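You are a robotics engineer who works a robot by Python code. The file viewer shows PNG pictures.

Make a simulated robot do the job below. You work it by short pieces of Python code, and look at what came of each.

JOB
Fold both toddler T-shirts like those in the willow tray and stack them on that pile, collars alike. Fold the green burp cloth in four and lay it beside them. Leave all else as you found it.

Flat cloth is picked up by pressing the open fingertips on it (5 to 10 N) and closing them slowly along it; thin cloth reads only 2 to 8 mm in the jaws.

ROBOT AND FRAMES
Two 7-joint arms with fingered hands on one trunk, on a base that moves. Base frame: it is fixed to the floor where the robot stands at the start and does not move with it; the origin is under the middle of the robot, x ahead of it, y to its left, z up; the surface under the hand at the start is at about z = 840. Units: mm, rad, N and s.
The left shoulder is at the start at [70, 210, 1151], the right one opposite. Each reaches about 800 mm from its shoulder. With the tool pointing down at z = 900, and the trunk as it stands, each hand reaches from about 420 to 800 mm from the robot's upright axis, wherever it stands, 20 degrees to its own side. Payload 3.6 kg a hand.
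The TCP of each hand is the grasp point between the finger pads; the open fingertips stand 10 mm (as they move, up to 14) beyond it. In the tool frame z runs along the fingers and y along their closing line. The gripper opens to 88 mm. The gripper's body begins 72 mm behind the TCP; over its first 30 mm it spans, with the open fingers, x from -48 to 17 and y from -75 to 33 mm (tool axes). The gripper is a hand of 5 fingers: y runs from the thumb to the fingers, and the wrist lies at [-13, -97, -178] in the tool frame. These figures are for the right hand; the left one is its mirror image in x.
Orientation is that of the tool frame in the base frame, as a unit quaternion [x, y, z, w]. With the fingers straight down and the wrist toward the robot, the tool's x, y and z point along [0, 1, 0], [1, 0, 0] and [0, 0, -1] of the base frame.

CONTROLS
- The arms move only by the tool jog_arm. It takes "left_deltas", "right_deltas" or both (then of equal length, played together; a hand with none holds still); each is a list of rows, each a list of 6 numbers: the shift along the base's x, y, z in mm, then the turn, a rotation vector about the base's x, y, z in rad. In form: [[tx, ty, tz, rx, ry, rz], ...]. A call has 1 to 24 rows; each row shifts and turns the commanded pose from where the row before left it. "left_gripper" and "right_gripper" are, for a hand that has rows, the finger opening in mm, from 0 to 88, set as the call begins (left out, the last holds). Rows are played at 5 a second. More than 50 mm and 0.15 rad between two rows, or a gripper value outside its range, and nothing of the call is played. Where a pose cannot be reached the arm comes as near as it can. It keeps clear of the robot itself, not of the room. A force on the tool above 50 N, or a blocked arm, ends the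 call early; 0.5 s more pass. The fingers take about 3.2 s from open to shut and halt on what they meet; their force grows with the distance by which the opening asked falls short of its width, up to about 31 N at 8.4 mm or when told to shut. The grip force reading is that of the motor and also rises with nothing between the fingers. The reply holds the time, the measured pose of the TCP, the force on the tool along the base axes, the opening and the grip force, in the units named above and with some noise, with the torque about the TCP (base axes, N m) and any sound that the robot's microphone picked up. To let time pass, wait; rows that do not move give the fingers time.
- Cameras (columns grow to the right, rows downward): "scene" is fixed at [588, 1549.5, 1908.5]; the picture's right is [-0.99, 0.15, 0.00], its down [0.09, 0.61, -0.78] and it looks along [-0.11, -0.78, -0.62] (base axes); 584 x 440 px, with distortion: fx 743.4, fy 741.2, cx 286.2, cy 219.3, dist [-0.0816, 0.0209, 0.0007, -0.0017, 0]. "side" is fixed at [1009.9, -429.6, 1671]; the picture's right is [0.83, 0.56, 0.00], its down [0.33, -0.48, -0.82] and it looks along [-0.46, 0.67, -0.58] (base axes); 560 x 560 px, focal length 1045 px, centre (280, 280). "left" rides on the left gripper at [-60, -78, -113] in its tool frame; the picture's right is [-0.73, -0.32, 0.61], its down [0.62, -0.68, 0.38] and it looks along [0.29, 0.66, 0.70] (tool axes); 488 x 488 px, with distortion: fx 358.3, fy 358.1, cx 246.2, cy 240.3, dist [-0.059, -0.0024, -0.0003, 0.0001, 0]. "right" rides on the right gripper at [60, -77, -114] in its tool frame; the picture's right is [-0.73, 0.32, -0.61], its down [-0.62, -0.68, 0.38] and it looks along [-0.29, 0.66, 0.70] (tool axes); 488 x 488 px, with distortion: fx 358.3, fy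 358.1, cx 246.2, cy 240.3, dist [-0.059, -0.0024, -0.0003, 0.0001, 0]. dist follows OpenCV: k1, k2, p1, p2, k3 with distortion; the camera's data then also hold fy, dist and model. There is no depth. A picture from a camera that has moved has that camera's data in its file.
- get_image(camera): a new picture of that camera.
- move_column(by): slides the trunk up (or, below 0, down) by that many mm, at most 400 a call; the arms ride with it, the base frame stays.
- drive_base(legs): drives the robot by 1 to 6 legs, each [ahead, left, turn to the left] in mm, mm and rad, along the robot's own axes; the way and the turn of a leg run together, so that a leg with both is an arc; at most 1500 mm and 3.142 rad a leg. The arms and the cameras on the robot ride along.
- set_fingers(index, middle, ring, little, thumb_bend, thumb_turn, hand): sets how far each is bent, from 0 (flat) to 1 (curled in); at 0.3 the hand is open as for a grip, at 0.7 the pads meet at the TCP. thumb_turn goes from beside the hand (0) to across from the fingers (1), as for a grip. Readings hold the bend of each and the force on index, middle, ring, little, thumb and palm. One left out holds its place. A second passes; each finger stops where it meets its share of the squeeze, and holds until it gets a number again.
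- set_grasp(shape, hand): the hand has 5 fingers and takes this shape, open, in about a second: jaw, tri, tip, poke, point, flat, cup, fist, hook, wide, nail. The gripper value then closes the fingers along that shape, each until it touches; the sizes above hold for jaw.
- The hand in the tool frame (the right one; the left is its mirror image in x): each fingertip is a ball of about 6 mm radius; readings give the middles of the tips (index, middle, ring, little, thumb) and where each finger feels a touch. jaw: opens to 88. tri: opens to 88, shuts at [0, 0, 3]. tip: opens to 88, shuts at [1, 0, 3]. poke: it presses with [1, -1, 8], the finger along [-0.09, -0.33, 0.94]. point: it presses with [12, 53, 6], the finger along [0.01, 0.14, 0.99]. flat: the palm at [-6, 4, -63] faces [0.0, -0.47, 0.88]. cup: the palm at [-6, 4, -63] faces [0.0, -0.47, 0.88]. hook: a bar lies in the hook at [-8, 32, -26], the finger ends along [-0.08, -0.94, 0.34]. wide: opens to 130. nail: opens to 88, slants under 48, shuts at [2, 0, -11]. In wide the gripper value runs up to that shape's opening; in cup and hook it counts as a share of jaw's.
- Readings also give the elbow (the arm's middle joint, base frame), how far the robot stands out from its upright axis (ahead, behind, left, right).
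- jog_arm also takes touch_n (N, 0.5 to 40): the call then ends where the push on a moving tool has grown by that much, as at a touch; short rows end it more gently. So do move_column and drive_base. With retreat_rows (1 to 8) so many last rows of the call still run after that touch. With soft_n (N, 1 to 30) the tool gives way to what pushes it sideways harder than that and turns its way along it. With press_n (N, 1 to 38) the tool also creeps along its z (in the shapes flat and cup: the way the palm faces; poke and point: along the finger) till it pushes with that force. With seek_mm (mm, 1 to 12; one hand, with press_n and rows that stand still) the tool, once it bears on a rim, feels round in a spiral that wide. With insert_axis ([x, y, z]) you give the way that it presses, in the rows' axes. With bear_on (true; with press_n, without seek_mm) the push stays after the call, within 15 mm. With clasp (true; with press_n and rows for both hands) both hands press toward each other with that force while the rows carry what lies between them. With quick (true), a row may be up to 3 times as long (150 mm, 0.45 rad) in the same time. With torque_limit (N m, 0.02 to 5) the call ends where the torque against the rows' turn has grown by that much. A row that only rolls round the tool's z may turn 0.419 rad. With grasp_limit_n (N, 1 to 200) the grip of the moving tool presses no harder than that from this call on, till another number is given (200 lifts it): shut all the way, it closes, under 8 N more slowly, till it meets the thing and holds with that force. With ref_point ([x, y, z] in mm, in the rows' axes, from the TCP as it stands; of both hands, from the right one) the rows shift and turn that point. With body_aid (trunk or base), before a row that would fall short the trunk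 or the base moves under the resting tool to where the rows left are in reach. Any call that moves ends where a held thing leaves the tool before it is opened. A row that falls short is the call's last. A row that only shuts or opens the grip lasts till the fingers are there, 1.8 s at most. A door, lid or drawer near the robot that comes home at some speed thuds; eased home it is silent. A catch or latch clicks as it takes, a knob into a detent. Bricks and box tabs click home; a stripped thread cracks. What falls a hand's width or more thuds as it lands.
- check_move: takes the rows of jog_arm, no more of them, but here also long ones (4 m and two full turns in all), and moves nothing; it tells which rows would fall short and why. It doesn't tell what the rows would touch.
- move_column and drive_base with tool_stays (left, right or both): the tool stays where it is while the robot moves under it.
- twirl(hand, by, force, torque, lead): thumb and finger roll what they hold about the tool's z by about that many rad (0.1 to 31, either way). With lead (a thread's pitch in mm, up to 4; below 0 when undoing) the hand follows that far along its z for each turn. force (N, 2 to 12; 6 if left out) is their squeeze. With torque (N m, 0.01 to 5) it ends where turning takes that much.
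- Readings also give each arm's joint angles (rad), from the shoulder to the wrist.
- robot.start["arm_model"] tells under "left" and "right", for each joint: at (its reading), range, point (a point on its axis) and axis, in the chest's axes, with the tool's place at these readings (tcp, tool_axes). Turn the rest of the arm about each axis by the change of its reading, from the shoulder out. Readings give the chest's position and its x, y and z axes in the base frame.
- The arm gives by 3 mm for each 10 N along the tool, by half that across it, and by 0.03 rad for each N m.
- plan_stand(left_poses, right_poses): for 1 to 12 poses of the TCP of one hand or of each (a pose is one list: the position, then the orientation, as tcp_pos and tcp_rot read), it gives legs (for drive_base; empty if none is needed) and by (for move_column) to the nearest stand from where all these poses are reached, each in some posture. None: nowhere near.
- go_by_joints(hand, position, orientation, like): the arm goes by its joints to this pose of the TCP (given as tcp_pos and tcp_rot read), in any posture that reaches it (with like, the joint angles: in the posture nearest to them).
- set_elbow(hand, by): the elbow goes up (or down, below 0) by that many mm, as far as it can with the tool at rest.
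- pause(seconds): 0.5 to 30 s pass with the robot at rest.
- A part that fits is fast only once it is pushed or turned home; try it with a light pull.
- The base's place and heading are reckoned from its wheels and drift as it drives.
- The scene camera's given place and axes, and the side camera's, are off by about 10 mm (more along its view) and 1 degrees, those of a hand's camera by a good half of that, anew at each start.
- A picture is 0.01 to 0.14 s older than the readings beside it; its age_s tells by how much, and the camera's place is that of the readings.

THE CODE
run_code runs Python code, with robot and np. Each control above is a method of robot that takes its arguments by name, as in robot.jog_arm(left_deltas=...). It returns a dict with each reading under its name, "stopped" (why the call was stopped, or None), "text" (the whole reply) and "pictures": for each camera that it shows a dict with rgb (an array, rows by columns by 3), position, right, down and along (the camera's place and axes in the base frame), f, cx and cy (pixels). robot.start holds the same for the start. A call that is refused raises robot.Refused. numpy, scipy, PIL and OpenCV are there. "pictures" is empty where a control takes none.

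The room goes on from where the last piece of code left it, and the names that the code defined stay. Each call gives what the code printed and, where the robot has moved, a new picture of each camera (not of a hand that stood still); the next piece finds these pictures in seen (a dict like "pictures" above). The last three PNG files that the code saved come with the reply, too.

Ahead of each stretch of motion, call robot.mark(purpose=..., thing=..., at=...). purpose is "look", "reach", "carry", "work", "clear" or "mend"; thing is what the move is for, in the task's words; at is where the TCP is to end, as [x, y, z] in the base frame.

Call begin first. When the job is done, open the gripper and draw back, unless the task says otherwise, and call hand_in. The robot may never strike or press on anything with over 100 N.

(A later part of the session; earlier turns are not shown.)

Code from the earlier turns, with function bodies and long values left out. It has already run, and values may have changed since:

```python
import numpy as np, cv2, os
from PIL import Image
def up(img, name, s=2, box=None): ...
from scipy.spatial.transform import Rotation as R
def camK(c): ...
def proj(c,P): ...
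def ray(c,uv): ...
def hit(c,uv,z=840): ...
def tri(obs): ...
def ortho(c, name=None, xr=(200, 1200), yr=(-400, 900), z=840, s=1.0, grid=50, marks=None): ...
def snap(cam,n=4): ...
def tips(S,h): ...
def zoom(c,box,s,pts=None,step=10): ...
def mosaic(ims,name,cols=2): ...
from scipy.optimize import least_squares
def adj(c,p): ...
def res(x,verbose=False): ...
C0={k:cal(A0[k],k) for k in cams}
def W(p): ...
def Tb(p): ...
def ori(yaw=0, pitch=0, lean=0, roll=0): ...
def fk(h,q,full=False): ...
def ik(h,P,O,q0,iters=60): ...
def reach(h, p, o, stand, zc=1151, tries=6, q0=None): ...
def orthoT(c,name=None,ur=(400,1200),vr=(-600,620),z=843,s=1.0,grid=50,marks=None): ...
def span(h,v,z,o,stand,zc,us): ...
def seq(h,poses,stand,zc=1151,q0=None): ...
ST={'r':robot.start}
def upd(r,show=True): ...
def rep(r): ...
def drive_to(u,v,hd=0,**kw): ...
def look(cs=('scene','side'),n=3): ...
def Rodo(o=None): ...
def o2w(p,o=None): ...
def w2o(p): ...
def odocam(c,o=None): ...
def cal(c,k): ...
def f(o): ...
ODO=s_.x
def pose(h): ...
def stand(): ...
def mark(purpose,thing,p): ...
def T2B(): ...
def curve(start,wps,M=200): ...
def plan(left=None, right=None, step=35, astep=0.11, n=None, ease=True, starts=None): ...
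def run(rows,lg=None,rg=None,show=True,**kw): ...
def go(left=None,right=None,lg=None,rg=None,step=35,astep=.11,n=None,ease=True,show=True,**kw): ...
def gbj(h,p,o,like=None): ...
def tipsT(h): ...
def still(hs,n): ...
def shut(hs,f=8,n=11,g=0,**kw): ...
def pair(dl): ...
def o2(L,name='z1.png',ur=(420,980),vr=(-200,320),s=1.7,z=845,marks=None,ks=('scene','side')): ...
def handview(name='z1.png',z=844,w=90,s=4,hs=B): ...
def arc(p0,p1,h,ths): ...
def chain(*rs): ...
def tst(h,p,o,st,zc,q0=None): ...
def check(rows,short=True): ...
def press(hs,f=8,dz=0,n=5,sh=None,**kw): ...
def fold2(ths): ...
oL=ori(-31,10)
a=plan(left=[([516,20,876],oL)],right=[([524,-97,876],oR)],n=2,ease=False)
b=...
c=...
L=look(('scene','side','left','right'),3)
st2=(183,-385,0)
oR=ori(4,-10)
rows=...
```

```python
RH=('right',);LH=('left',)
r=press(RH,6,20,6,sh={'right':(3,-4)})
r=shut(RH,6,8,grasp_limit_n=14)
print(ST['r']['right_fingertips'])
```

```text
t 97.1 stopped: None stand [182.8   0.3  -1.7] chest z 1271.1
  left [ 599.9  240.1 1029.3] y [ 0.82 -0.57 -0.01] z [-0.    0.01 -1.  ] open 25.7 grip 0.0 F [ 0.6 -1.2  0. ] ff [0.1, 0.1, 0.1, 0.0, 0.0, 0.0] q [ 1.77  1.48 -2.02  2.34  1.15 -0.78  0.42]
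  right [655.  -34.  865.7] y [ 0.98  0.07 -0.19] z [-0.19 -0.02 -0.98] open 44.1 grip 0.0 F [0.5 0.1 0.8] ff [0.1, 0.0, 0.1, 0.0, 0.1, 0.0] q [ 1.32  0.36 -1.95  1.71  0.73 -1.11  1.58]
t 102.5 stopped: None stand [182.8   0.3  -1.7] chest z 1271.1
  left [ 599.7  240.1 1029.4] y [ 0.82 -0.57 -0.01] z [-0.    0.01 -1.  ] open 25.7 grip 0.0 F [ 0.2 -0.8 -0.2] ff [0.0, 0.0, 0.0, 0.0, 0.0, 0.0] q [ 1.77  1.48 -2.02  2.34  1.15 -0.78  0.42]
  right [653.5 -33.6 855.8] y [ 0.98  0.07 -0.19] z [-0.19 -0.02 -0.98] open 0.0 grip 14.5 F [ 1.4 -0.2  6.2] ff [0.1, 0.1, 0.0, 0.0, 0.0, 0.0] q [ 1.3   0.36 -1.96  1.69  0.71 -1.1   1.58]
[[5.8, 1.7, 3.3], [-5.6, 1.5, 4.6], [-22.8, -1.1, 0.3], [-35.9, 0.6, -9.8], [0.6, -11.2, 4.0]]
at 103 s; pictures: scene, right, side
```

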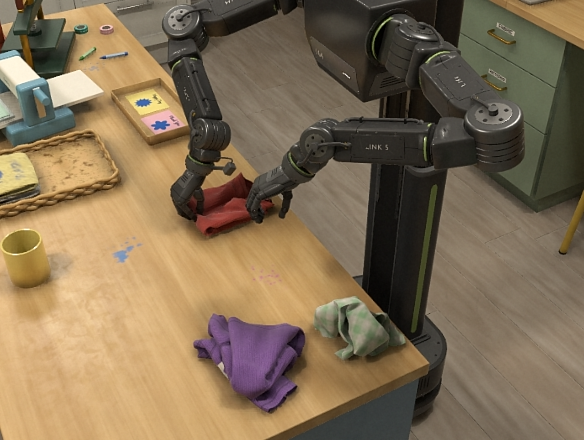

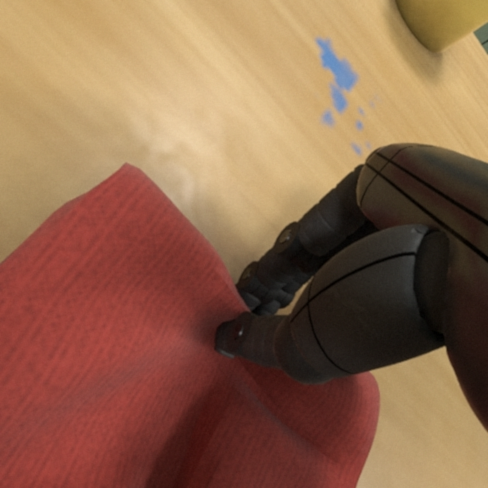

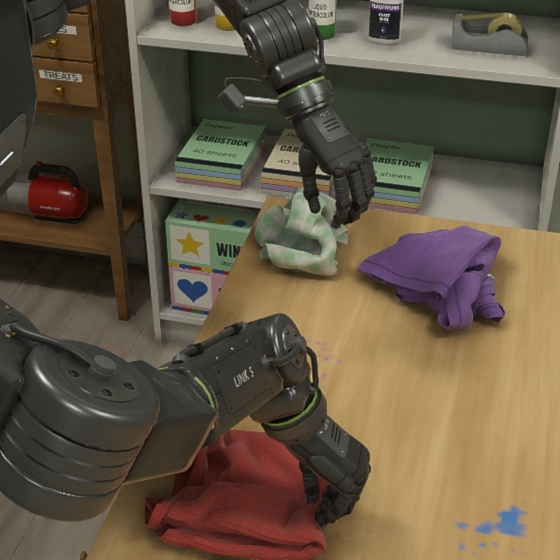

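```python
mark('carry','folded red T-shirt',[640,-34,1075])
r=go(right=[([652,-34,885],ori(4,-10)),([635,-35,960],ori(4,0))],step=18)
```

```text
t 105.0 stopped: None stand [182.8   0.3  -1.7] chest z 1271.0
  left [ 600.   240.  1029.4] y [ 0.82 -0.57 -0.01] z [-0.    0.01 -1.  ] open 25.7 grip 0.1 F [-0.3 -0.6 -0.5] ff [0.0, 0.0, 0.1, 0.1, 0.0, 0.0] q [ 1.77  1.48 -2.02  2.34  1.15 -0.78  0.42]
  right [635.  -35.8 958.5] y [1.   0.07 0.01] z [ 0.01  0.   -1.  ] open 0.0 grip 14.4 F [0.4 0.4 0.1] ff [0.0, 0.0, 0.1, 0.0, 0.0, 0.0] q [ 1.55  0.43 -2.02  2.07  0.63 -1.28  1.84]
at 105 s; pictures: scene, right, side
```

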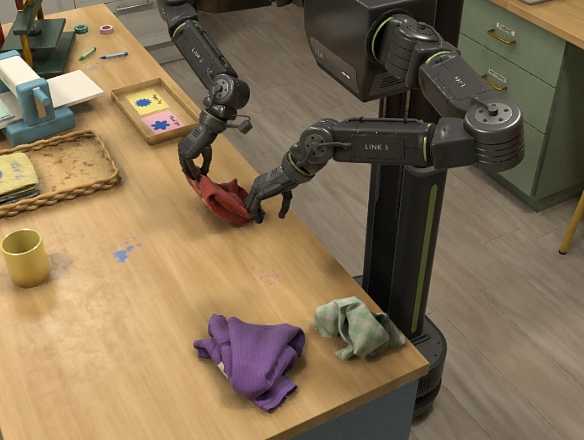

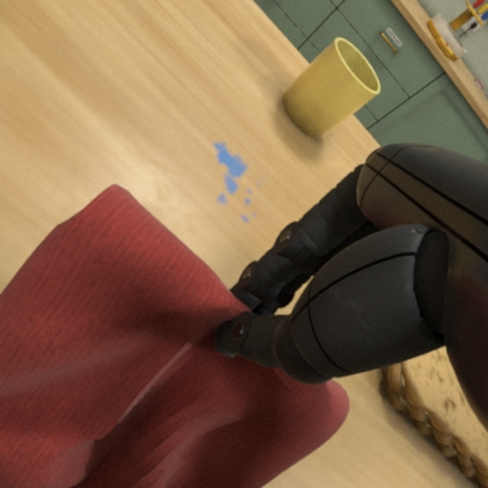

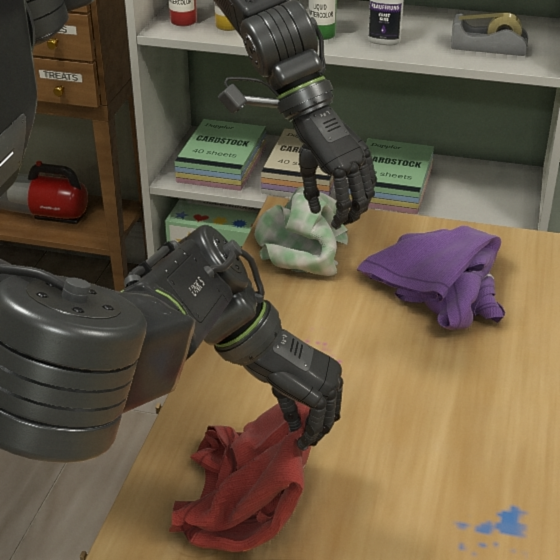

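```python
L=look(('scene','side','left'),3)
def crop(c,box,s): 
    im=Image.fromarray(c['rgb']).crop(box); return np.array(im.resize((int(im.width*s),int(im.height*s)),Image.BICUBIC))
mosaic([crop(L['scene'],(170,150,280,245),7.5),crop(L['side'],(150,385,350,560),4.2),crop(L['left'],(330,0,488,170),4.3)],'z1.png')
```

```text
at 105 s; pictures: z1.png
```

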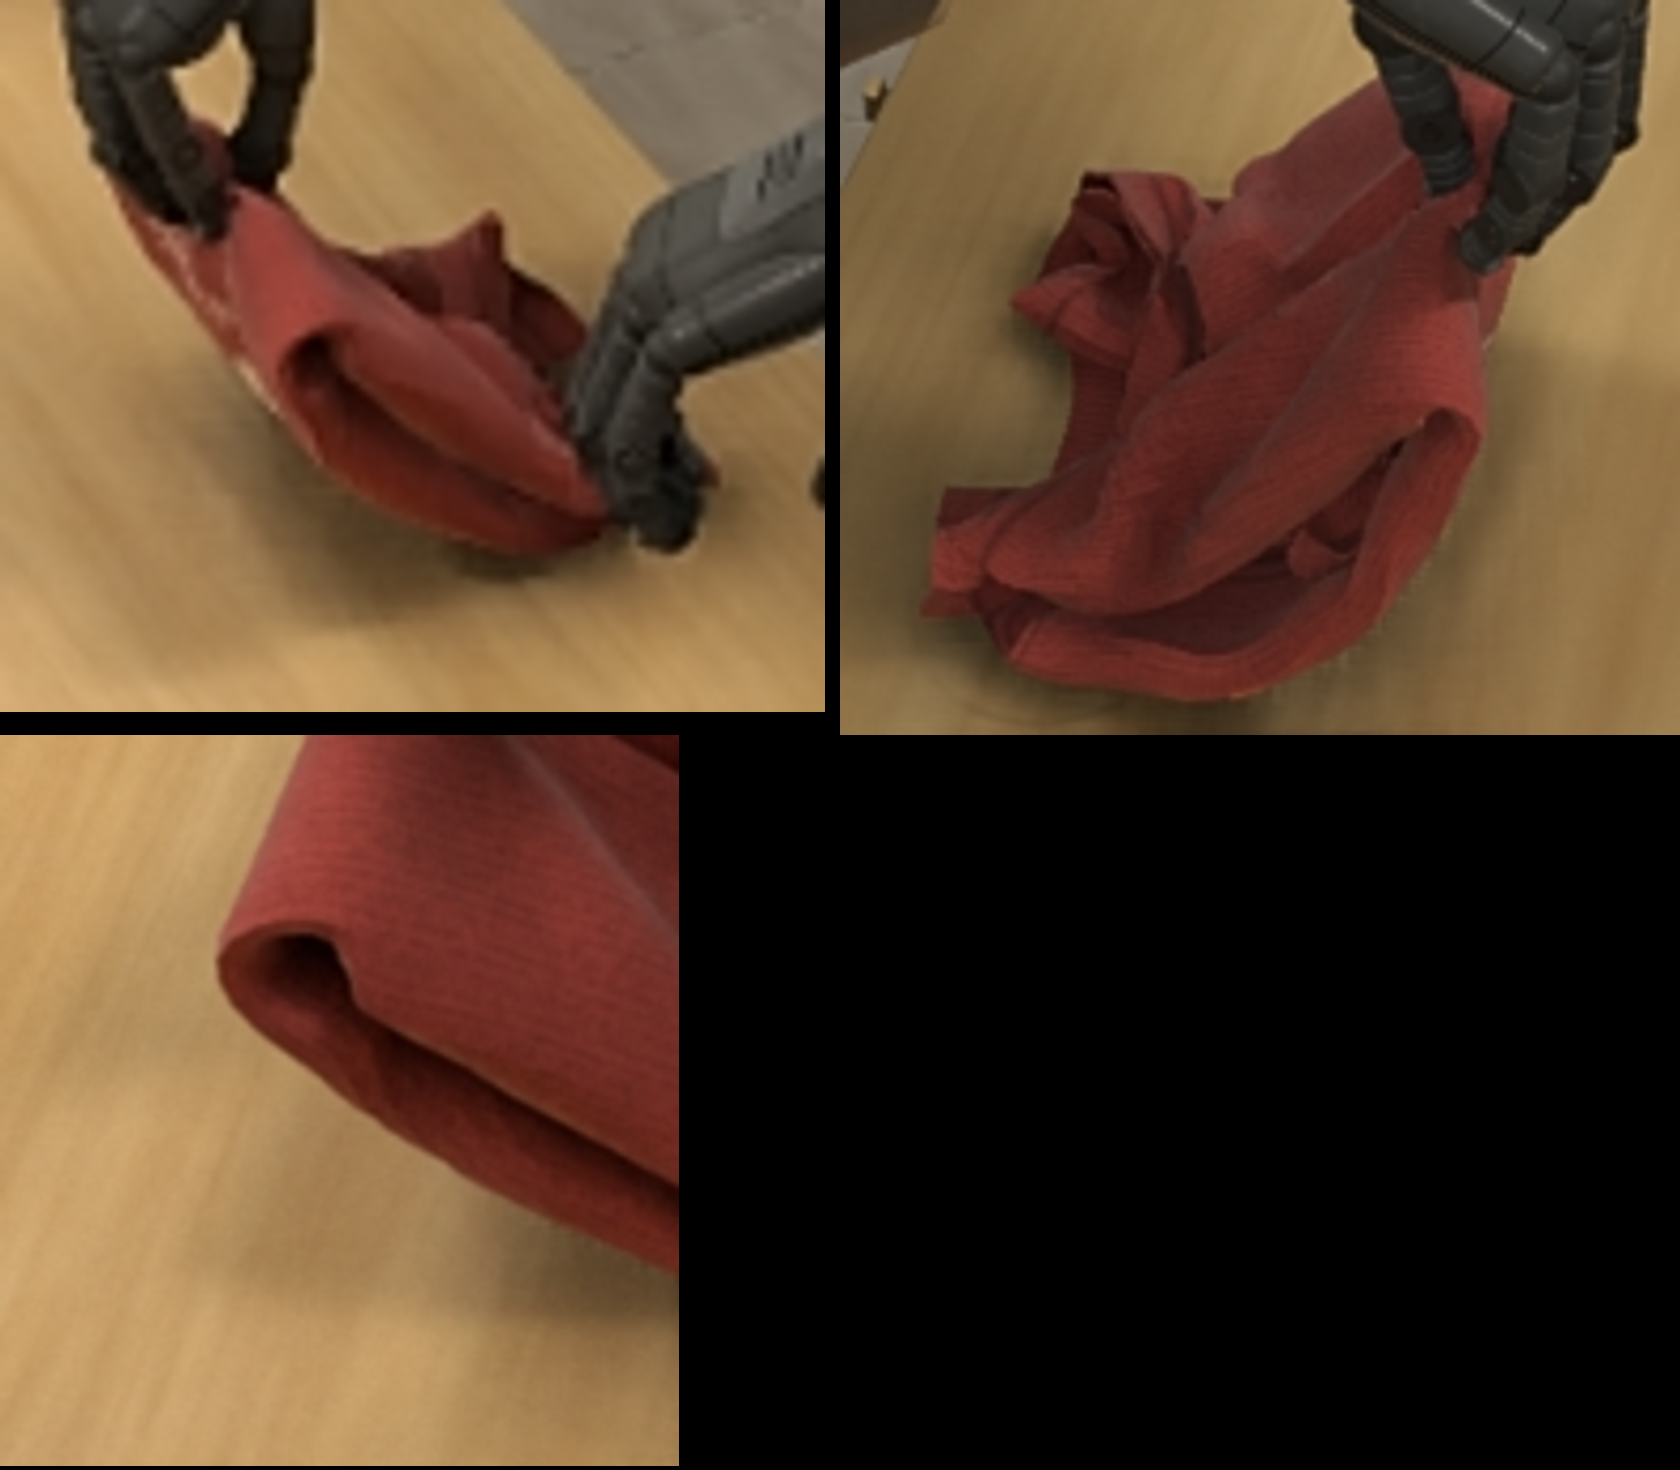

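```python
rows=plan(right=[([640,-45,1030],ori(4,12)),([690,-90,1085],ori(2,45))],step=22)
if check(rows):
    r=run(rows)
    L=look(('scene','side','left'),3)
    mosaic([crop(L['scene'],(120,90,260,240),5.5),crop(L['side'],(220,280,460,560),3)],'z1.png')
```

```text
rows 11 right hand would fall short: row 9, 10, 11 (row 9: joint 3, 6 at its end (1 is at the shoulder); short by 15.0 mm and 0.105 rad; another posture of the arm reaches the last pose; with body_aid the robot looks for a place from which the rows are in reach)
at 105 s; pictures: scene, side
```

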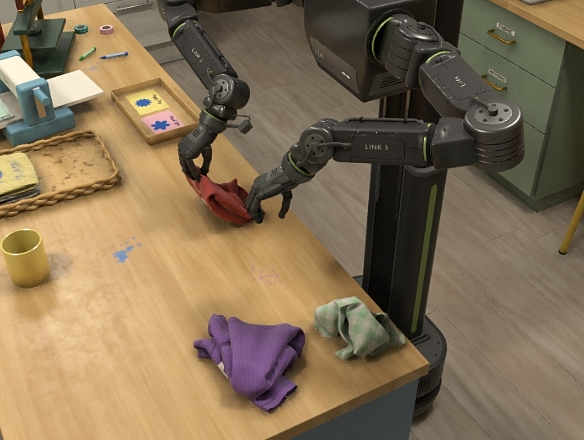

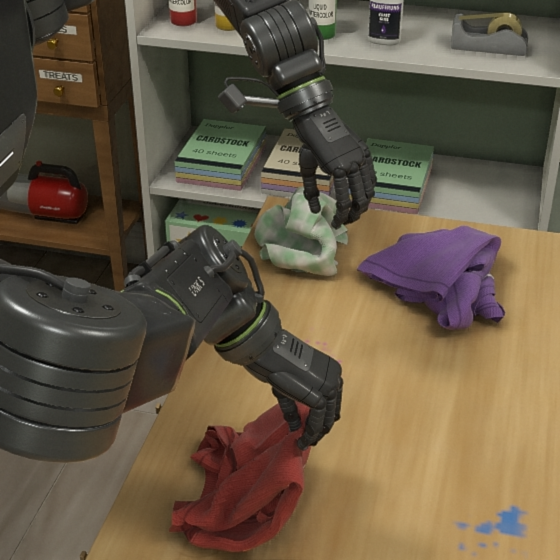

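```python
def emu(p,o,st_new,zc_new):
    # the pose that, from the present stand, is the same to the trunk as (p,o) from the new stand
    s=stand(); zc=ST['r']['chest position'][2]
    Rn=R.from_euler('z',st_new[2],degrees=True); Rs=R.from_euler('z',s[2],degrees=True); D=Rs*Rn.inv()
    q=D.apply(np.array(p,float)-[st_new[0],st_new[1],zc_new])+[s[0],s[1],zc]
    return q,D*o
s0=stand()
pre=[([660,-50,1030],ori(4,8)),([760,-170,1085],ori(2,35)),([900,-330,1090],ori(-1,50))]
check(plan(right=pre))
for sN,zc in [((136,-330,60),1150),((132,-300,55),1150),((130,-300,50),1170)]:
    mid=[emu(*pre[-1],tuple(np.array(s0)+(np.array(sN)-s0)*f),zc) for f in (0,.25,.5,.75,1)]
    fin=[emu(p,o,sN,zc) for p,o in [([1000,-385,1085],ori(-1,58)),([1120,-385,1065],ori(-1,62)),([1060,-385,990],ori(-1,58)),([950,-385,910],ori(-1,45))]]
    print(sN); check(plan(right=pre+mid+fin[:1])); check(plan(right=pre+mid+fin))
```

```text
rows 16 every row is in reach
(136, -330, 60)
rows 38 every row is in reach
rows 49 every row is in reach
(132, -300, 55)
rows 37 every row is in reach
rows 48 every row is in reach
(130, -300, 50)
rows 34 every row is in reach
rows 45 every row is in reach
at 105 s; pictures: scene, side
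```

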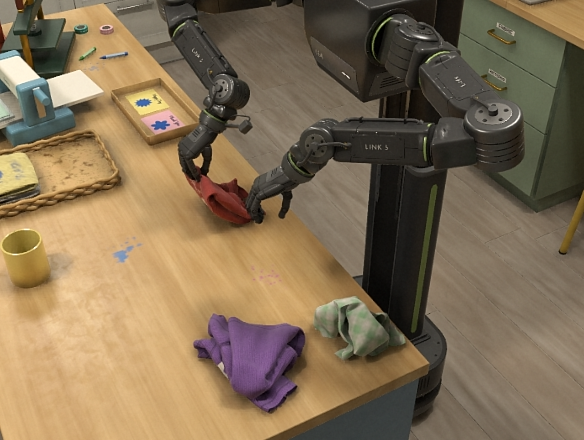

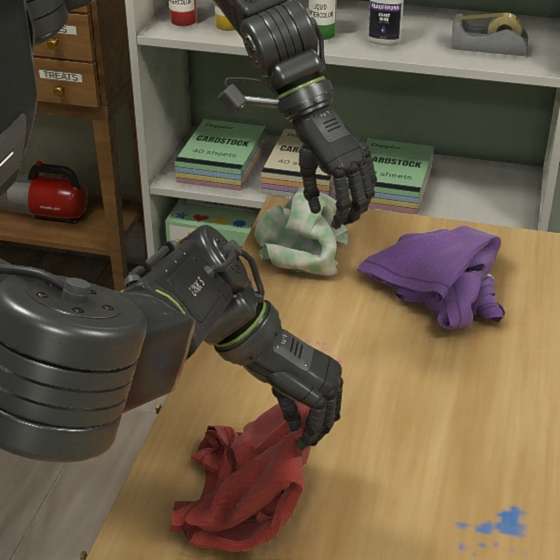

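```python
mark('carry','folded red T-shirt',[900,-330,1090])
r=go(right=pre,step=24,astep=.07)
L=look(('scene','right','left'),3)
mosaic([crop(L['scene'],(10,40,190,220),4.5),crop(L['left'],(250,0,488,200),3.6)],'z1.png')
```

```text
t 110.4 stopped: None stand [182.8   0.3  -1.7] chest z 1271.4
  left [ 600.   239.2 1029.5] y [ 0.82 -0.57 -0.01] z [-0.    0.01 -1.  ] open 25.7 grip 0.2 F [-0.3 -0.6 -0.2] ff [0.0, 0.1, 0.0, 0.0, 0.0, 0.0] q [ 1.77  1.48 -2.02  2.34  1.15 -0.77  0.42]
  right [ 899.4 -330.3 1089.2] y [ 0.64 -0.01  0.76] z [ 0.76 -0.02 -0.64] open 0.0 grip 13.4 F [-1.7  0.9  0. ] ff [0.0, 0.0, 0.0, 0.1, 0.0, 0.0] q [ 1.54  0.89 -1.99  1.43 -0.53 -0.63  2.28]
at 111 s; pictures: scene, right, side, z1.png
```

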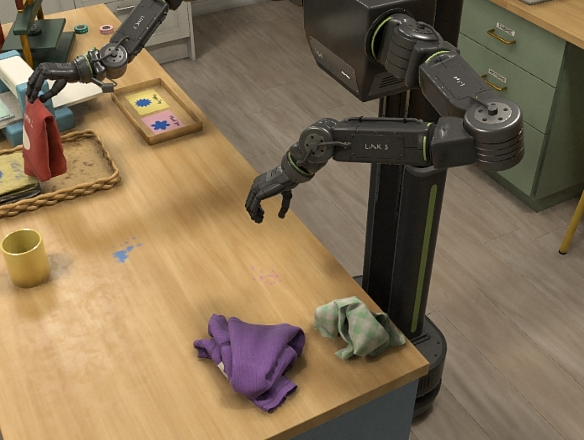

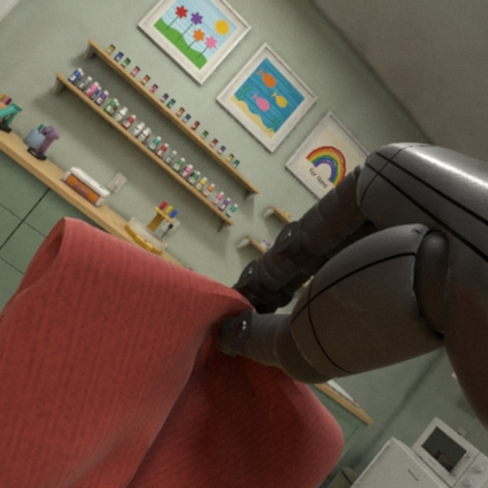

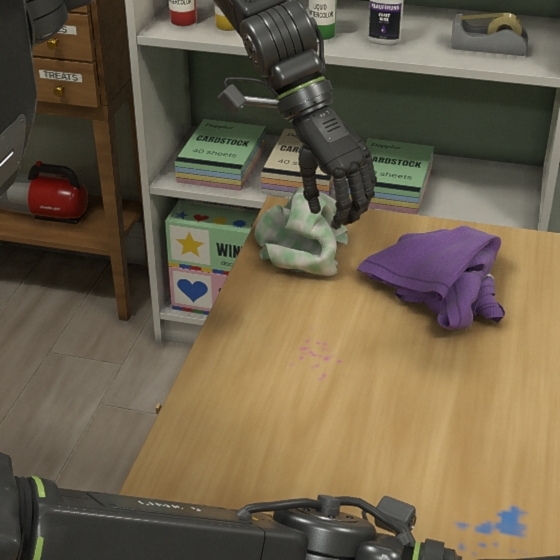

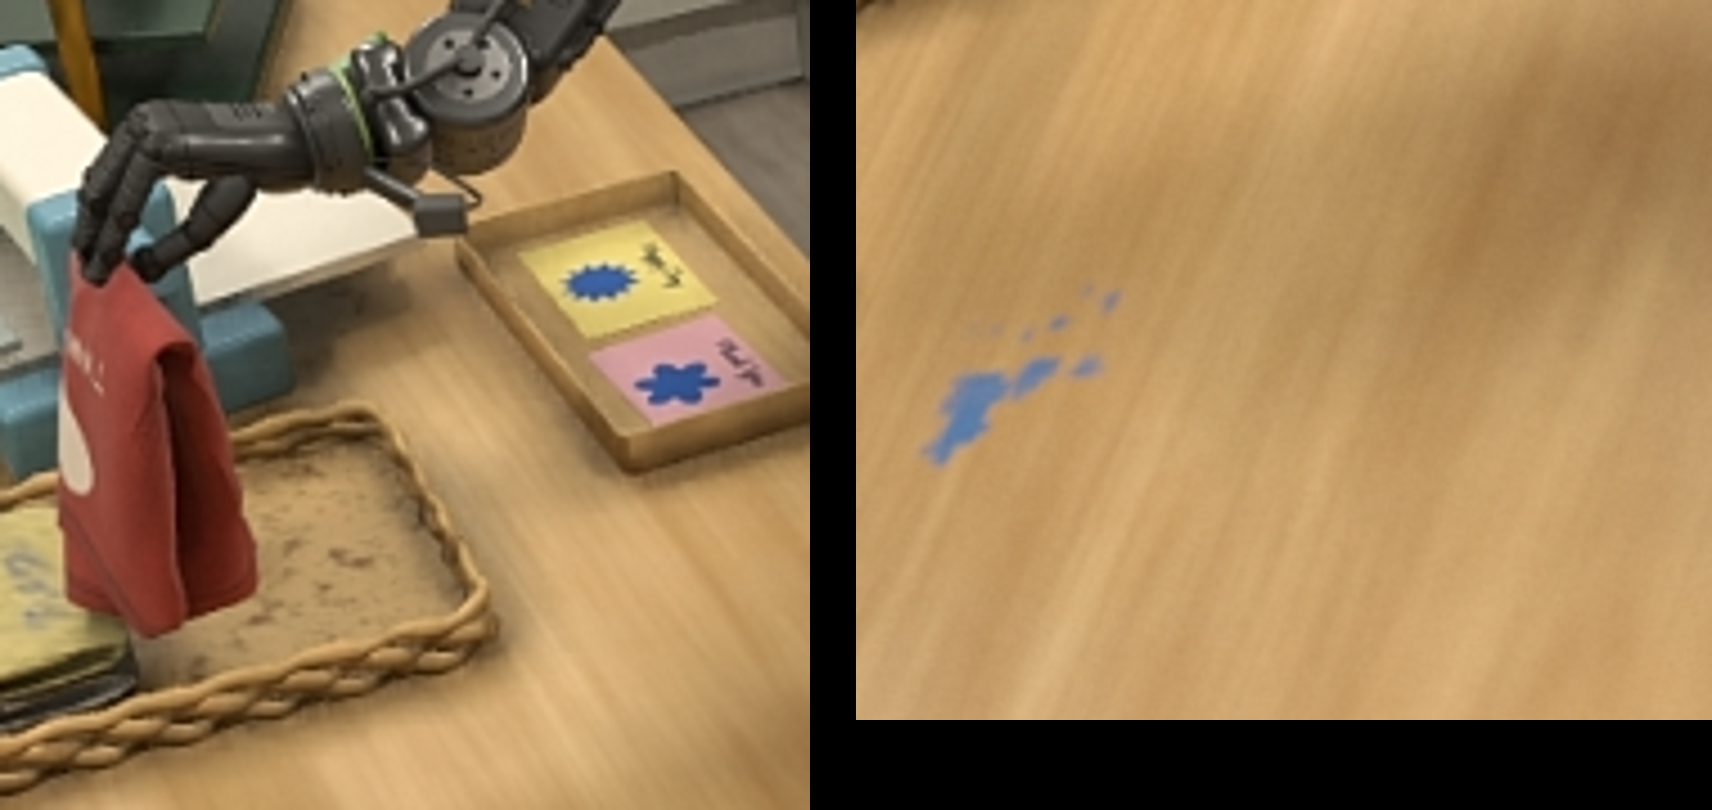

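```python
L=look(('scene',),5)
Image.fromarray(zoom(L['scene'],(5,75,95,200),9)).save('z1.png')
def hitv(c,uv,v):
    t,d=ray(c,uv); t=Tb(t); d=Tb(d); s=(v-t[1])/d[:,1]; return t+d*s[:,None]
def hitu(c,uv,u):
    t,d=ray(c,uv); t=Tb(t); d=Tb(d); s=(u-t[0])/d[:,0]; return t+d*s[:,None]
print(hitv(L['scene'],[(49,116),(51,178),(66,170)],-256).round(), hitv(L['scene'],[(43,181)],-280).round(),hitv(L['scene'],[(25,172)],-378).round())
print(proj(L['scene'],W(np.array([pose('right')[0]]))))
```

```text
[[ 886. -256. 1078.]
 [ 913. -256.  919.]
 [ 876. -256.  929.]] [[ 929. -280.  902.]] [[ 954. -378.  877.]]
[[33.42248612 98.73420231]]
at 111 s; pictures: z1.png
```

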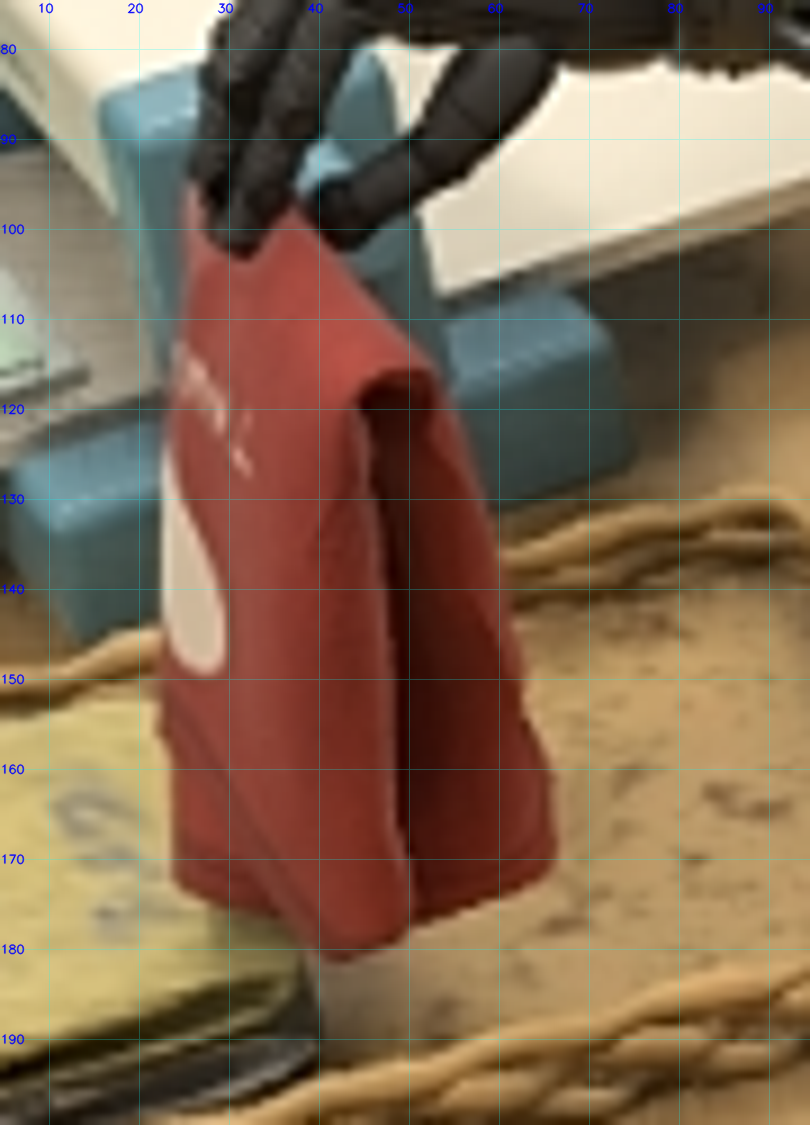

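```python
sN=(146,-335,74); zcN=1130
p0,o0=pose('right')
mid=[emu(p0,o0,tuple(np.array(s0)+(np.array(sN)-s0)*f-np.array([58*4*f*(1-f),0,0])),zcN) for f in (0,.25,.5,.75,1)]
fin=[emu(p,o,sN,zcN) for p,o in [([1000,-385,1100],ori(-1,56)),([1155,-385,1090],ori(-1,60)),([1155,-385,1055],ori(-1,60)),([1060,-385,1000],ori(-1,58)),([945,-385,905],ori(-1,45))]]
ok=check(plan(right=mid+fin))
if ok:
    mark('carry','folded red T-shirt',[1155,-385,1090])
    r=upd(robot.move_column(by=-140,tool_stays='both'))
    r=drive_to(*sN,tool_stays='right')
```

```text
rows 45 every row is in reach
t 113.6 stopped: None stand [182.8   0.3  -1.7] chest z 1133.1
  left [ 599.6  239.5 1030. ] y [ 0.82 -0.57 -0.  ] z [-0.    0.01 -1.  ] open 25.7 grip 0.0 F [-0.4 -0.7 -0.4] ff [0.1, 0.0, 0.0, 0.0, 0.0, 0.0] q [ 2.02  1.48 -1.74  2.33  1.6  -1.13  0.32]
  right [ 899.3 -328.8 1090. ] y [ 0.64 -0.01  0.77] z [ 0.77 -0.02 -0.64] open 0.0 grip 13.5 F [-2.   0.8  0.1] ff [0.0, 0.0, 0.0, 0.1, 0.1, 0.0] q [ 1.94  0.92 -2.11  1.54 -0.06 -0.54  1.93]
t 124.8 stopped: None stand [ 142.  -341.1   73.9] chest z 1131.1
  left [  14.6  123.  1029.6] y [ 0.76  0.66 -0.  ] z [-0.01 -0.   -1.  ] open 25.7 grip 0.1 F [-0.  -0.9  0.1] ff [0.0, 0.0, 0.0, 0.0, 0.1, 0.0] q [ 2.01  1.48 -1.74  2.32  1.6  -1.13  0.31]
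  right [ 898.  -332.2 1089.7] y [ 0.65 -0.01  0.76] z [ 0.76 -0.01 -0.65] open 0.0 grip 14.1 F [ 1.4 -0.1  0.3] ff [0.0, 0.0, 0.1, 0.0, 0.1, 0.0] q [ 2.19  2.4  -1.74  2.16  0.06 -1.13  1.02]
at 125 s; pictures: scene, right, left, side
```

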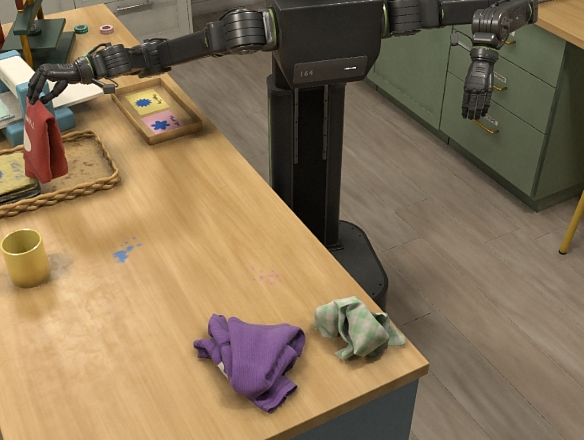

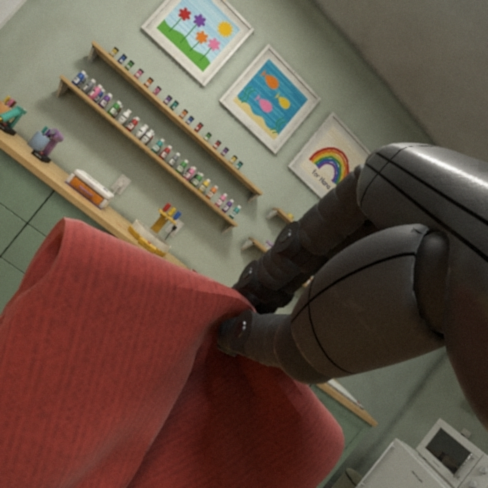

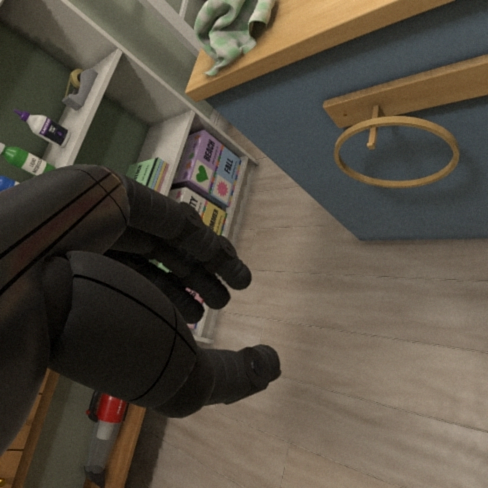

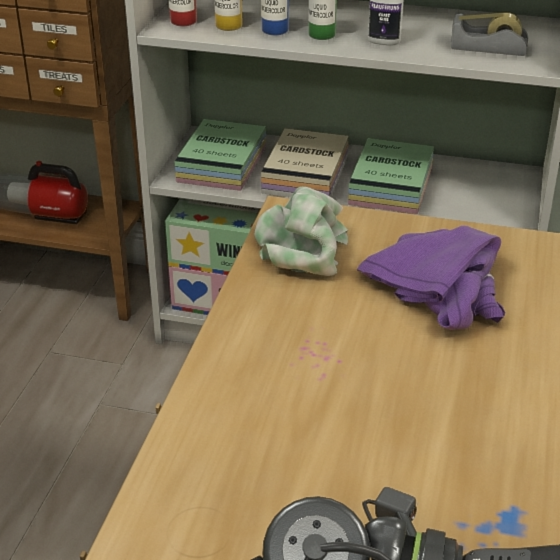

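```python
Lp=L; L=look(('scene','left','right'),4)
def tipsW(h): return o2w(tips(ST['r'],h))
mosaic([zoom(L['scene'],(15,60,75,120),10,proj(L['scene'],tipsW('right'))),zoom(Lp['scene'],(15,60,75,120),10),zoom(L['scene'],(450,70,510,130),10,proj(L['scene'],tipsW('left'))),
  zoom(L['left'],(160,60,240,130),8,proj(L['left'],[hit(C0['scene'],[(429,364)],840.4)[0]]))],'z1.png')
def shift(a,b,box,m=12):
    t=cv2.cvtColor(a[box[1]:box[3],box[0]:box[2]],cv2.COLOR_RGB2GRAY).astype(np.float32)
    s=cv2.cvtColor(b[max(0,box[1]-m):box[3]+m,max(0,box[0]-m):box[2]+m],cv2.COLOR_RGB2GRAY).astype(np.float32)
    t=cv2.resize(t,None,fx=5,fy=5,interpolation=cv2.INTER_CUBIC);s=cv2.resize(s,None,fx=5,fy=5,interpolation=cv2.INTER_CUBIC)
    q=cv2.matchTemplate(s,t,cv2.TM_CCOEFF_NORMED);_,mx,_,l=cv2.minMaxLoc(q)
    return l[0]/5-min(m,box[0]),l[1]/5-min(m,box[1]),mx
print(shift(Lp['scene']['rgb'],L['scene']['rgb'],(28,62,80,105)))
print(proj(L['scene'],W(np.array([pose('right')[0]]))))
```

```text
(1.0, 1.1999999999999993, 0.9731320738792419)
[[33.77457905 98.02385685]]
at 126 s; pictures: z1.png
```

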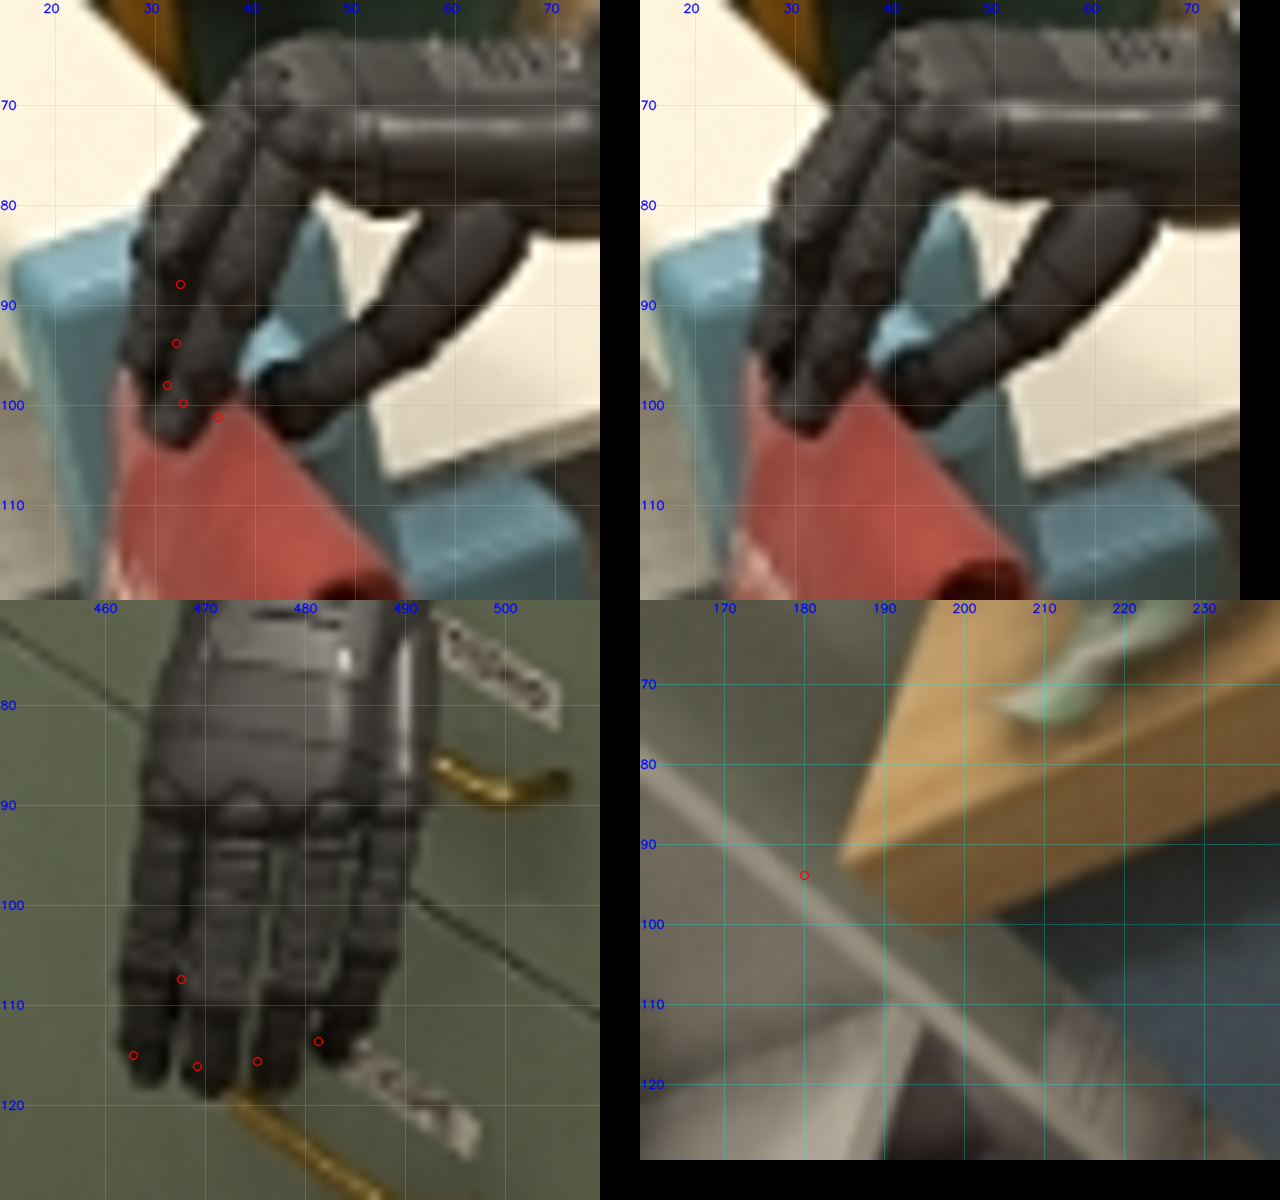

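```python
def refit(fixed=(),hand=(),prior=(15,15,.02)):
    # fixed: (cam, odom point, uv); hand: (calibrated cam with present ODO, world point, uv)
    global ODO
    o0=ODO.copy(); c0=np.array(ST['r']['robot x, y, heading'][:2]+[0])
    def raw(c):
        c=dict(c); c['position']=w2o(c['position'])
        for k in ('right','down','along'): c[k]=Rodo().inv().apply(c[k])
        return c
    H=[(raw(c),P,uv) for c,P,uv in hand]
    def f(o):
        e=[(proj(c,o2w(P,o))[0]-uv)/.6 for c,P,uv in fixed]+[(proj(odocam(c,o),P)[0]-uv)/1.5 for c,P,uv in H]
        e.append(np.r_[(o2w(c0,o)-o2w(c0,o0))[:2]/prior[:2],(o[2]-o0[2])/prior[2]])
        return np.concatenate(e)
    s=least_squares(f,o0,x_scale=[1,1,.002]); ODO=s.x; print('ODO',ODO.round(4),s.fun.round(1),'stand',np.round(stand(),1))
TLo=tips(ST['r'],'left')
CORNER=hit(C0['scene'],[(429,364)],840.4)[0]
refit([(L['scene'],np.array(ST['r']['right_tcp_pos']),(34.42,99.93)),(L['scene'],TLo[0],(464.5,115.3)),(L['scene'],TLo[1],(470.5,116.3)),(L['scene'],TLo[2],(476.8,115.8))],[(L['left'],CORNER,(184.5,92))])
rep({})
rows=plan(right=[([990,-375,1102],ori(-1,55)),([1110,-384,1100],ori(-1,60)),([1155,-384,1078],ori(-1,60))],step=22,astep=.07)
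ok=check(rows)
```

```text
ODO [-6.7397  2.2422  0.0096] [-0.2 -0.1 -0.3  0.   0.5  0.1  0.   0.2 -1.1 -0.8 -0.   0.3  0.4] stand [ 143.3 -337.5   74.3]
t 124.8 stopped: None stand [ 143.3 -337.5   74.3] chest z 1131.1
  left [  12.4  125.7 1029.6] y [ 0.75  0.66 -0.  ] z [-0.01 -0.   -1.  ] open 25.7 grip 0.1 F [-0.  -0.9  0.1] ff [0.0, 0.0, 0.0, 0.0, 0.1, 0.0] q [ 2.01  1.48 -1.74  2.32  1.6  -1.13  0.31]
  right [ 899.1 -323.  1089.7] y [ 0.65 -0.    0.76] z [ 0.76 -0.01 -0.65] open 0.0 grip 14.1 F [ 1.4 -0.1  0.3] ff [0.0, 0.0, 0.1, 0.0, 0.1, 0.0] q [ 2.19  2.4  -1.74  2.16  0.06 -1.13  1.02]
rows 16 every row is in reach
at 126 s; pictures: scene, side
```

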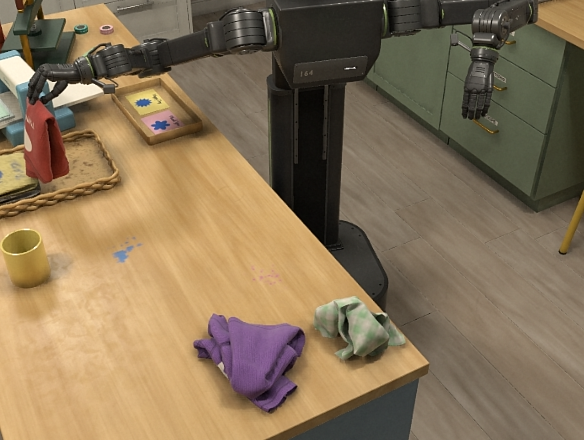

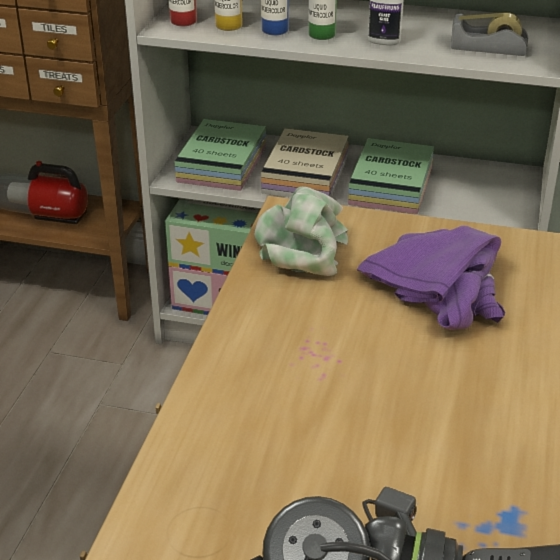

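```python
mark('carry','folded red T-shirt',[943,-384,906])
rows=plan(right=[([990,-375,1102],ori(-1,55)),([1110,-384,1100],ori(-1,60)),([1156,-384,1078],ori(-1,60))],step=24,astep=.07)
rows2=plan(right=[([1152,-384,1050],ori(-1,60)),([1110,-384,1038],ori(-1,60)),([1060,-384,1014],ori(-1,58)),([1005,-384,972],ori(-1,54))],step=14,starts={'right':([1156,-384,1078],ori(-1,60))})
if check(chain(rows,rows2)):
    r=run(rows); r=run(rows2)
    L=look(('scene',),4); Image.fromarray(zoom(L['scene'],(0,90,110,220),8)).save('z1.png')
```

```text
rows 32 every row is in reach
t 130.3 stopped: None stand [ 143.2 -337.5   74.3] chest z 1131.2
  left [  13.3  126.2 1029.5] y [ 0.75  0.66 -0.01] z [-0.01 -0.   -1.  ] open 25.7 grip 0.1 F [-0.2 -1.   0. ] ff [0.1, 0.0, 0.1, 0.0, 0.1, 0.0] q [ 2.01  1.48 -1.74  2.32  1.6  -1.13  0.31]
  right [1156.7 -383.3 1076.9] y [ 0.5  -0.01  0.87] z [ 0.87 -0.02 -0.5 ] open 0.0 grip 13.8 F [ 1.1 -0.8  1.2] ff [0.0, 0.0, 0.0, 0.0, 0.0, 0.1] q [ 2.95  1.81 -2.32  0.53 -0.97 -0.12  1.87]
t 134.8 stopped: None stand [ 143.2 -337.5   74.2] chest z 1131.0
  left [  12.7  125.7 1029.6] y [ 0.75  0.66 -0.  ] z [-0.01 -0.   -1.  ] open 25.7 grip 0.0 F [-0.3 -0.8 -0.1] ff [0.0, 0.0, 0.0, 0.0, 0.1, 0.1] q [ 2.01  1.48 -1.74  2.32  1.6  -1.13  0.31]
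  right [1005.4 -383.7  971.9] y [ 0.59 -0.01  0.81] z [ 0.81 -0.02 -0.59] open 0.0 grip 13.8 F [ 2.2 -0.7  1.3] ff [0.1, 0.1, 0.0, 0.0, 0.0, 0.0] q [ 2.2   2.37 -2.02  1.58 -0.43 -0.62  1.54]
at 135 s; pictures: scene, right, side, z1.png
```

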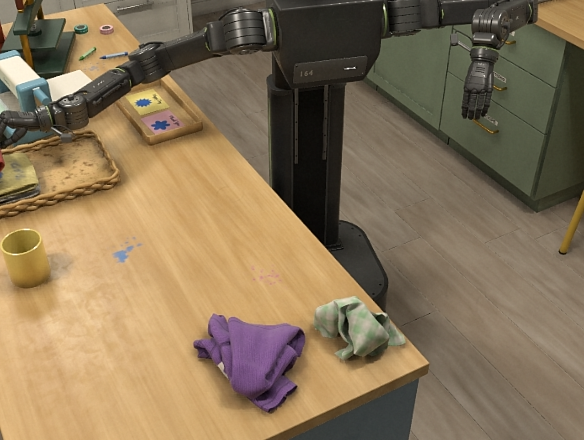

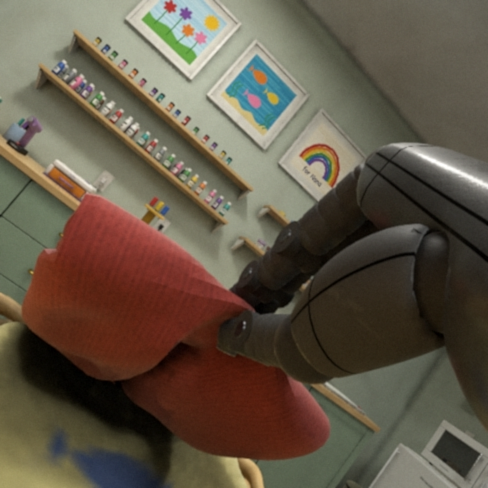

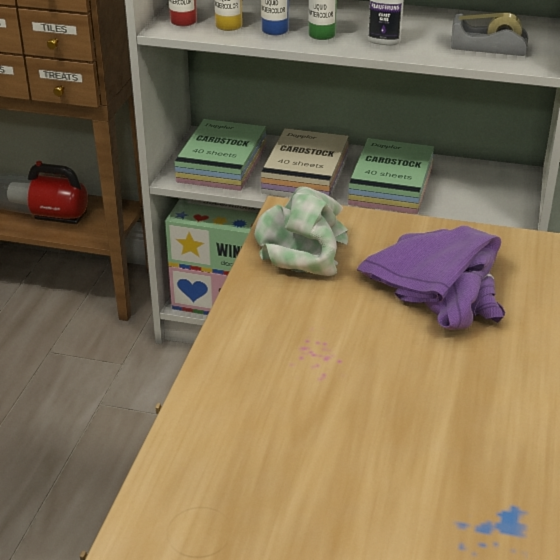

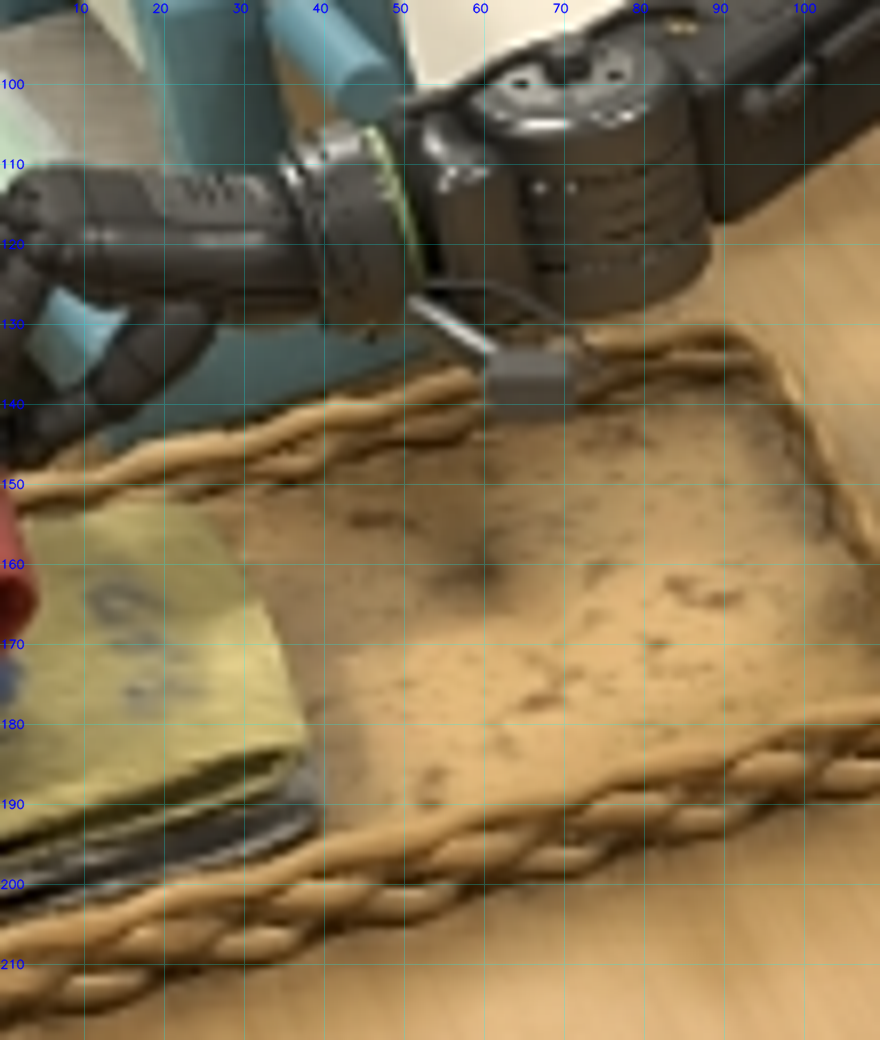

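```python
L=look(('right',),4)
Image.fromarray(zoom(L['right'],(0,170,350,488),3.6,None,20)).save('z1.png')
orthoT(L['right'],'z2.png',(960,1200),(-520,-250),887,3.5,20)
print(hitu(L['right'],[(85,195),(328,430)],1005).round())
orthoT(C0['right'],'z3.png',(900,1200),(-520,-250),887,3,20)
```

```text
[[1005. -309.  969.]
 [1005. -451.  953.]]
at 135 s; pictures: z1.png, z2.png, z3.png
```

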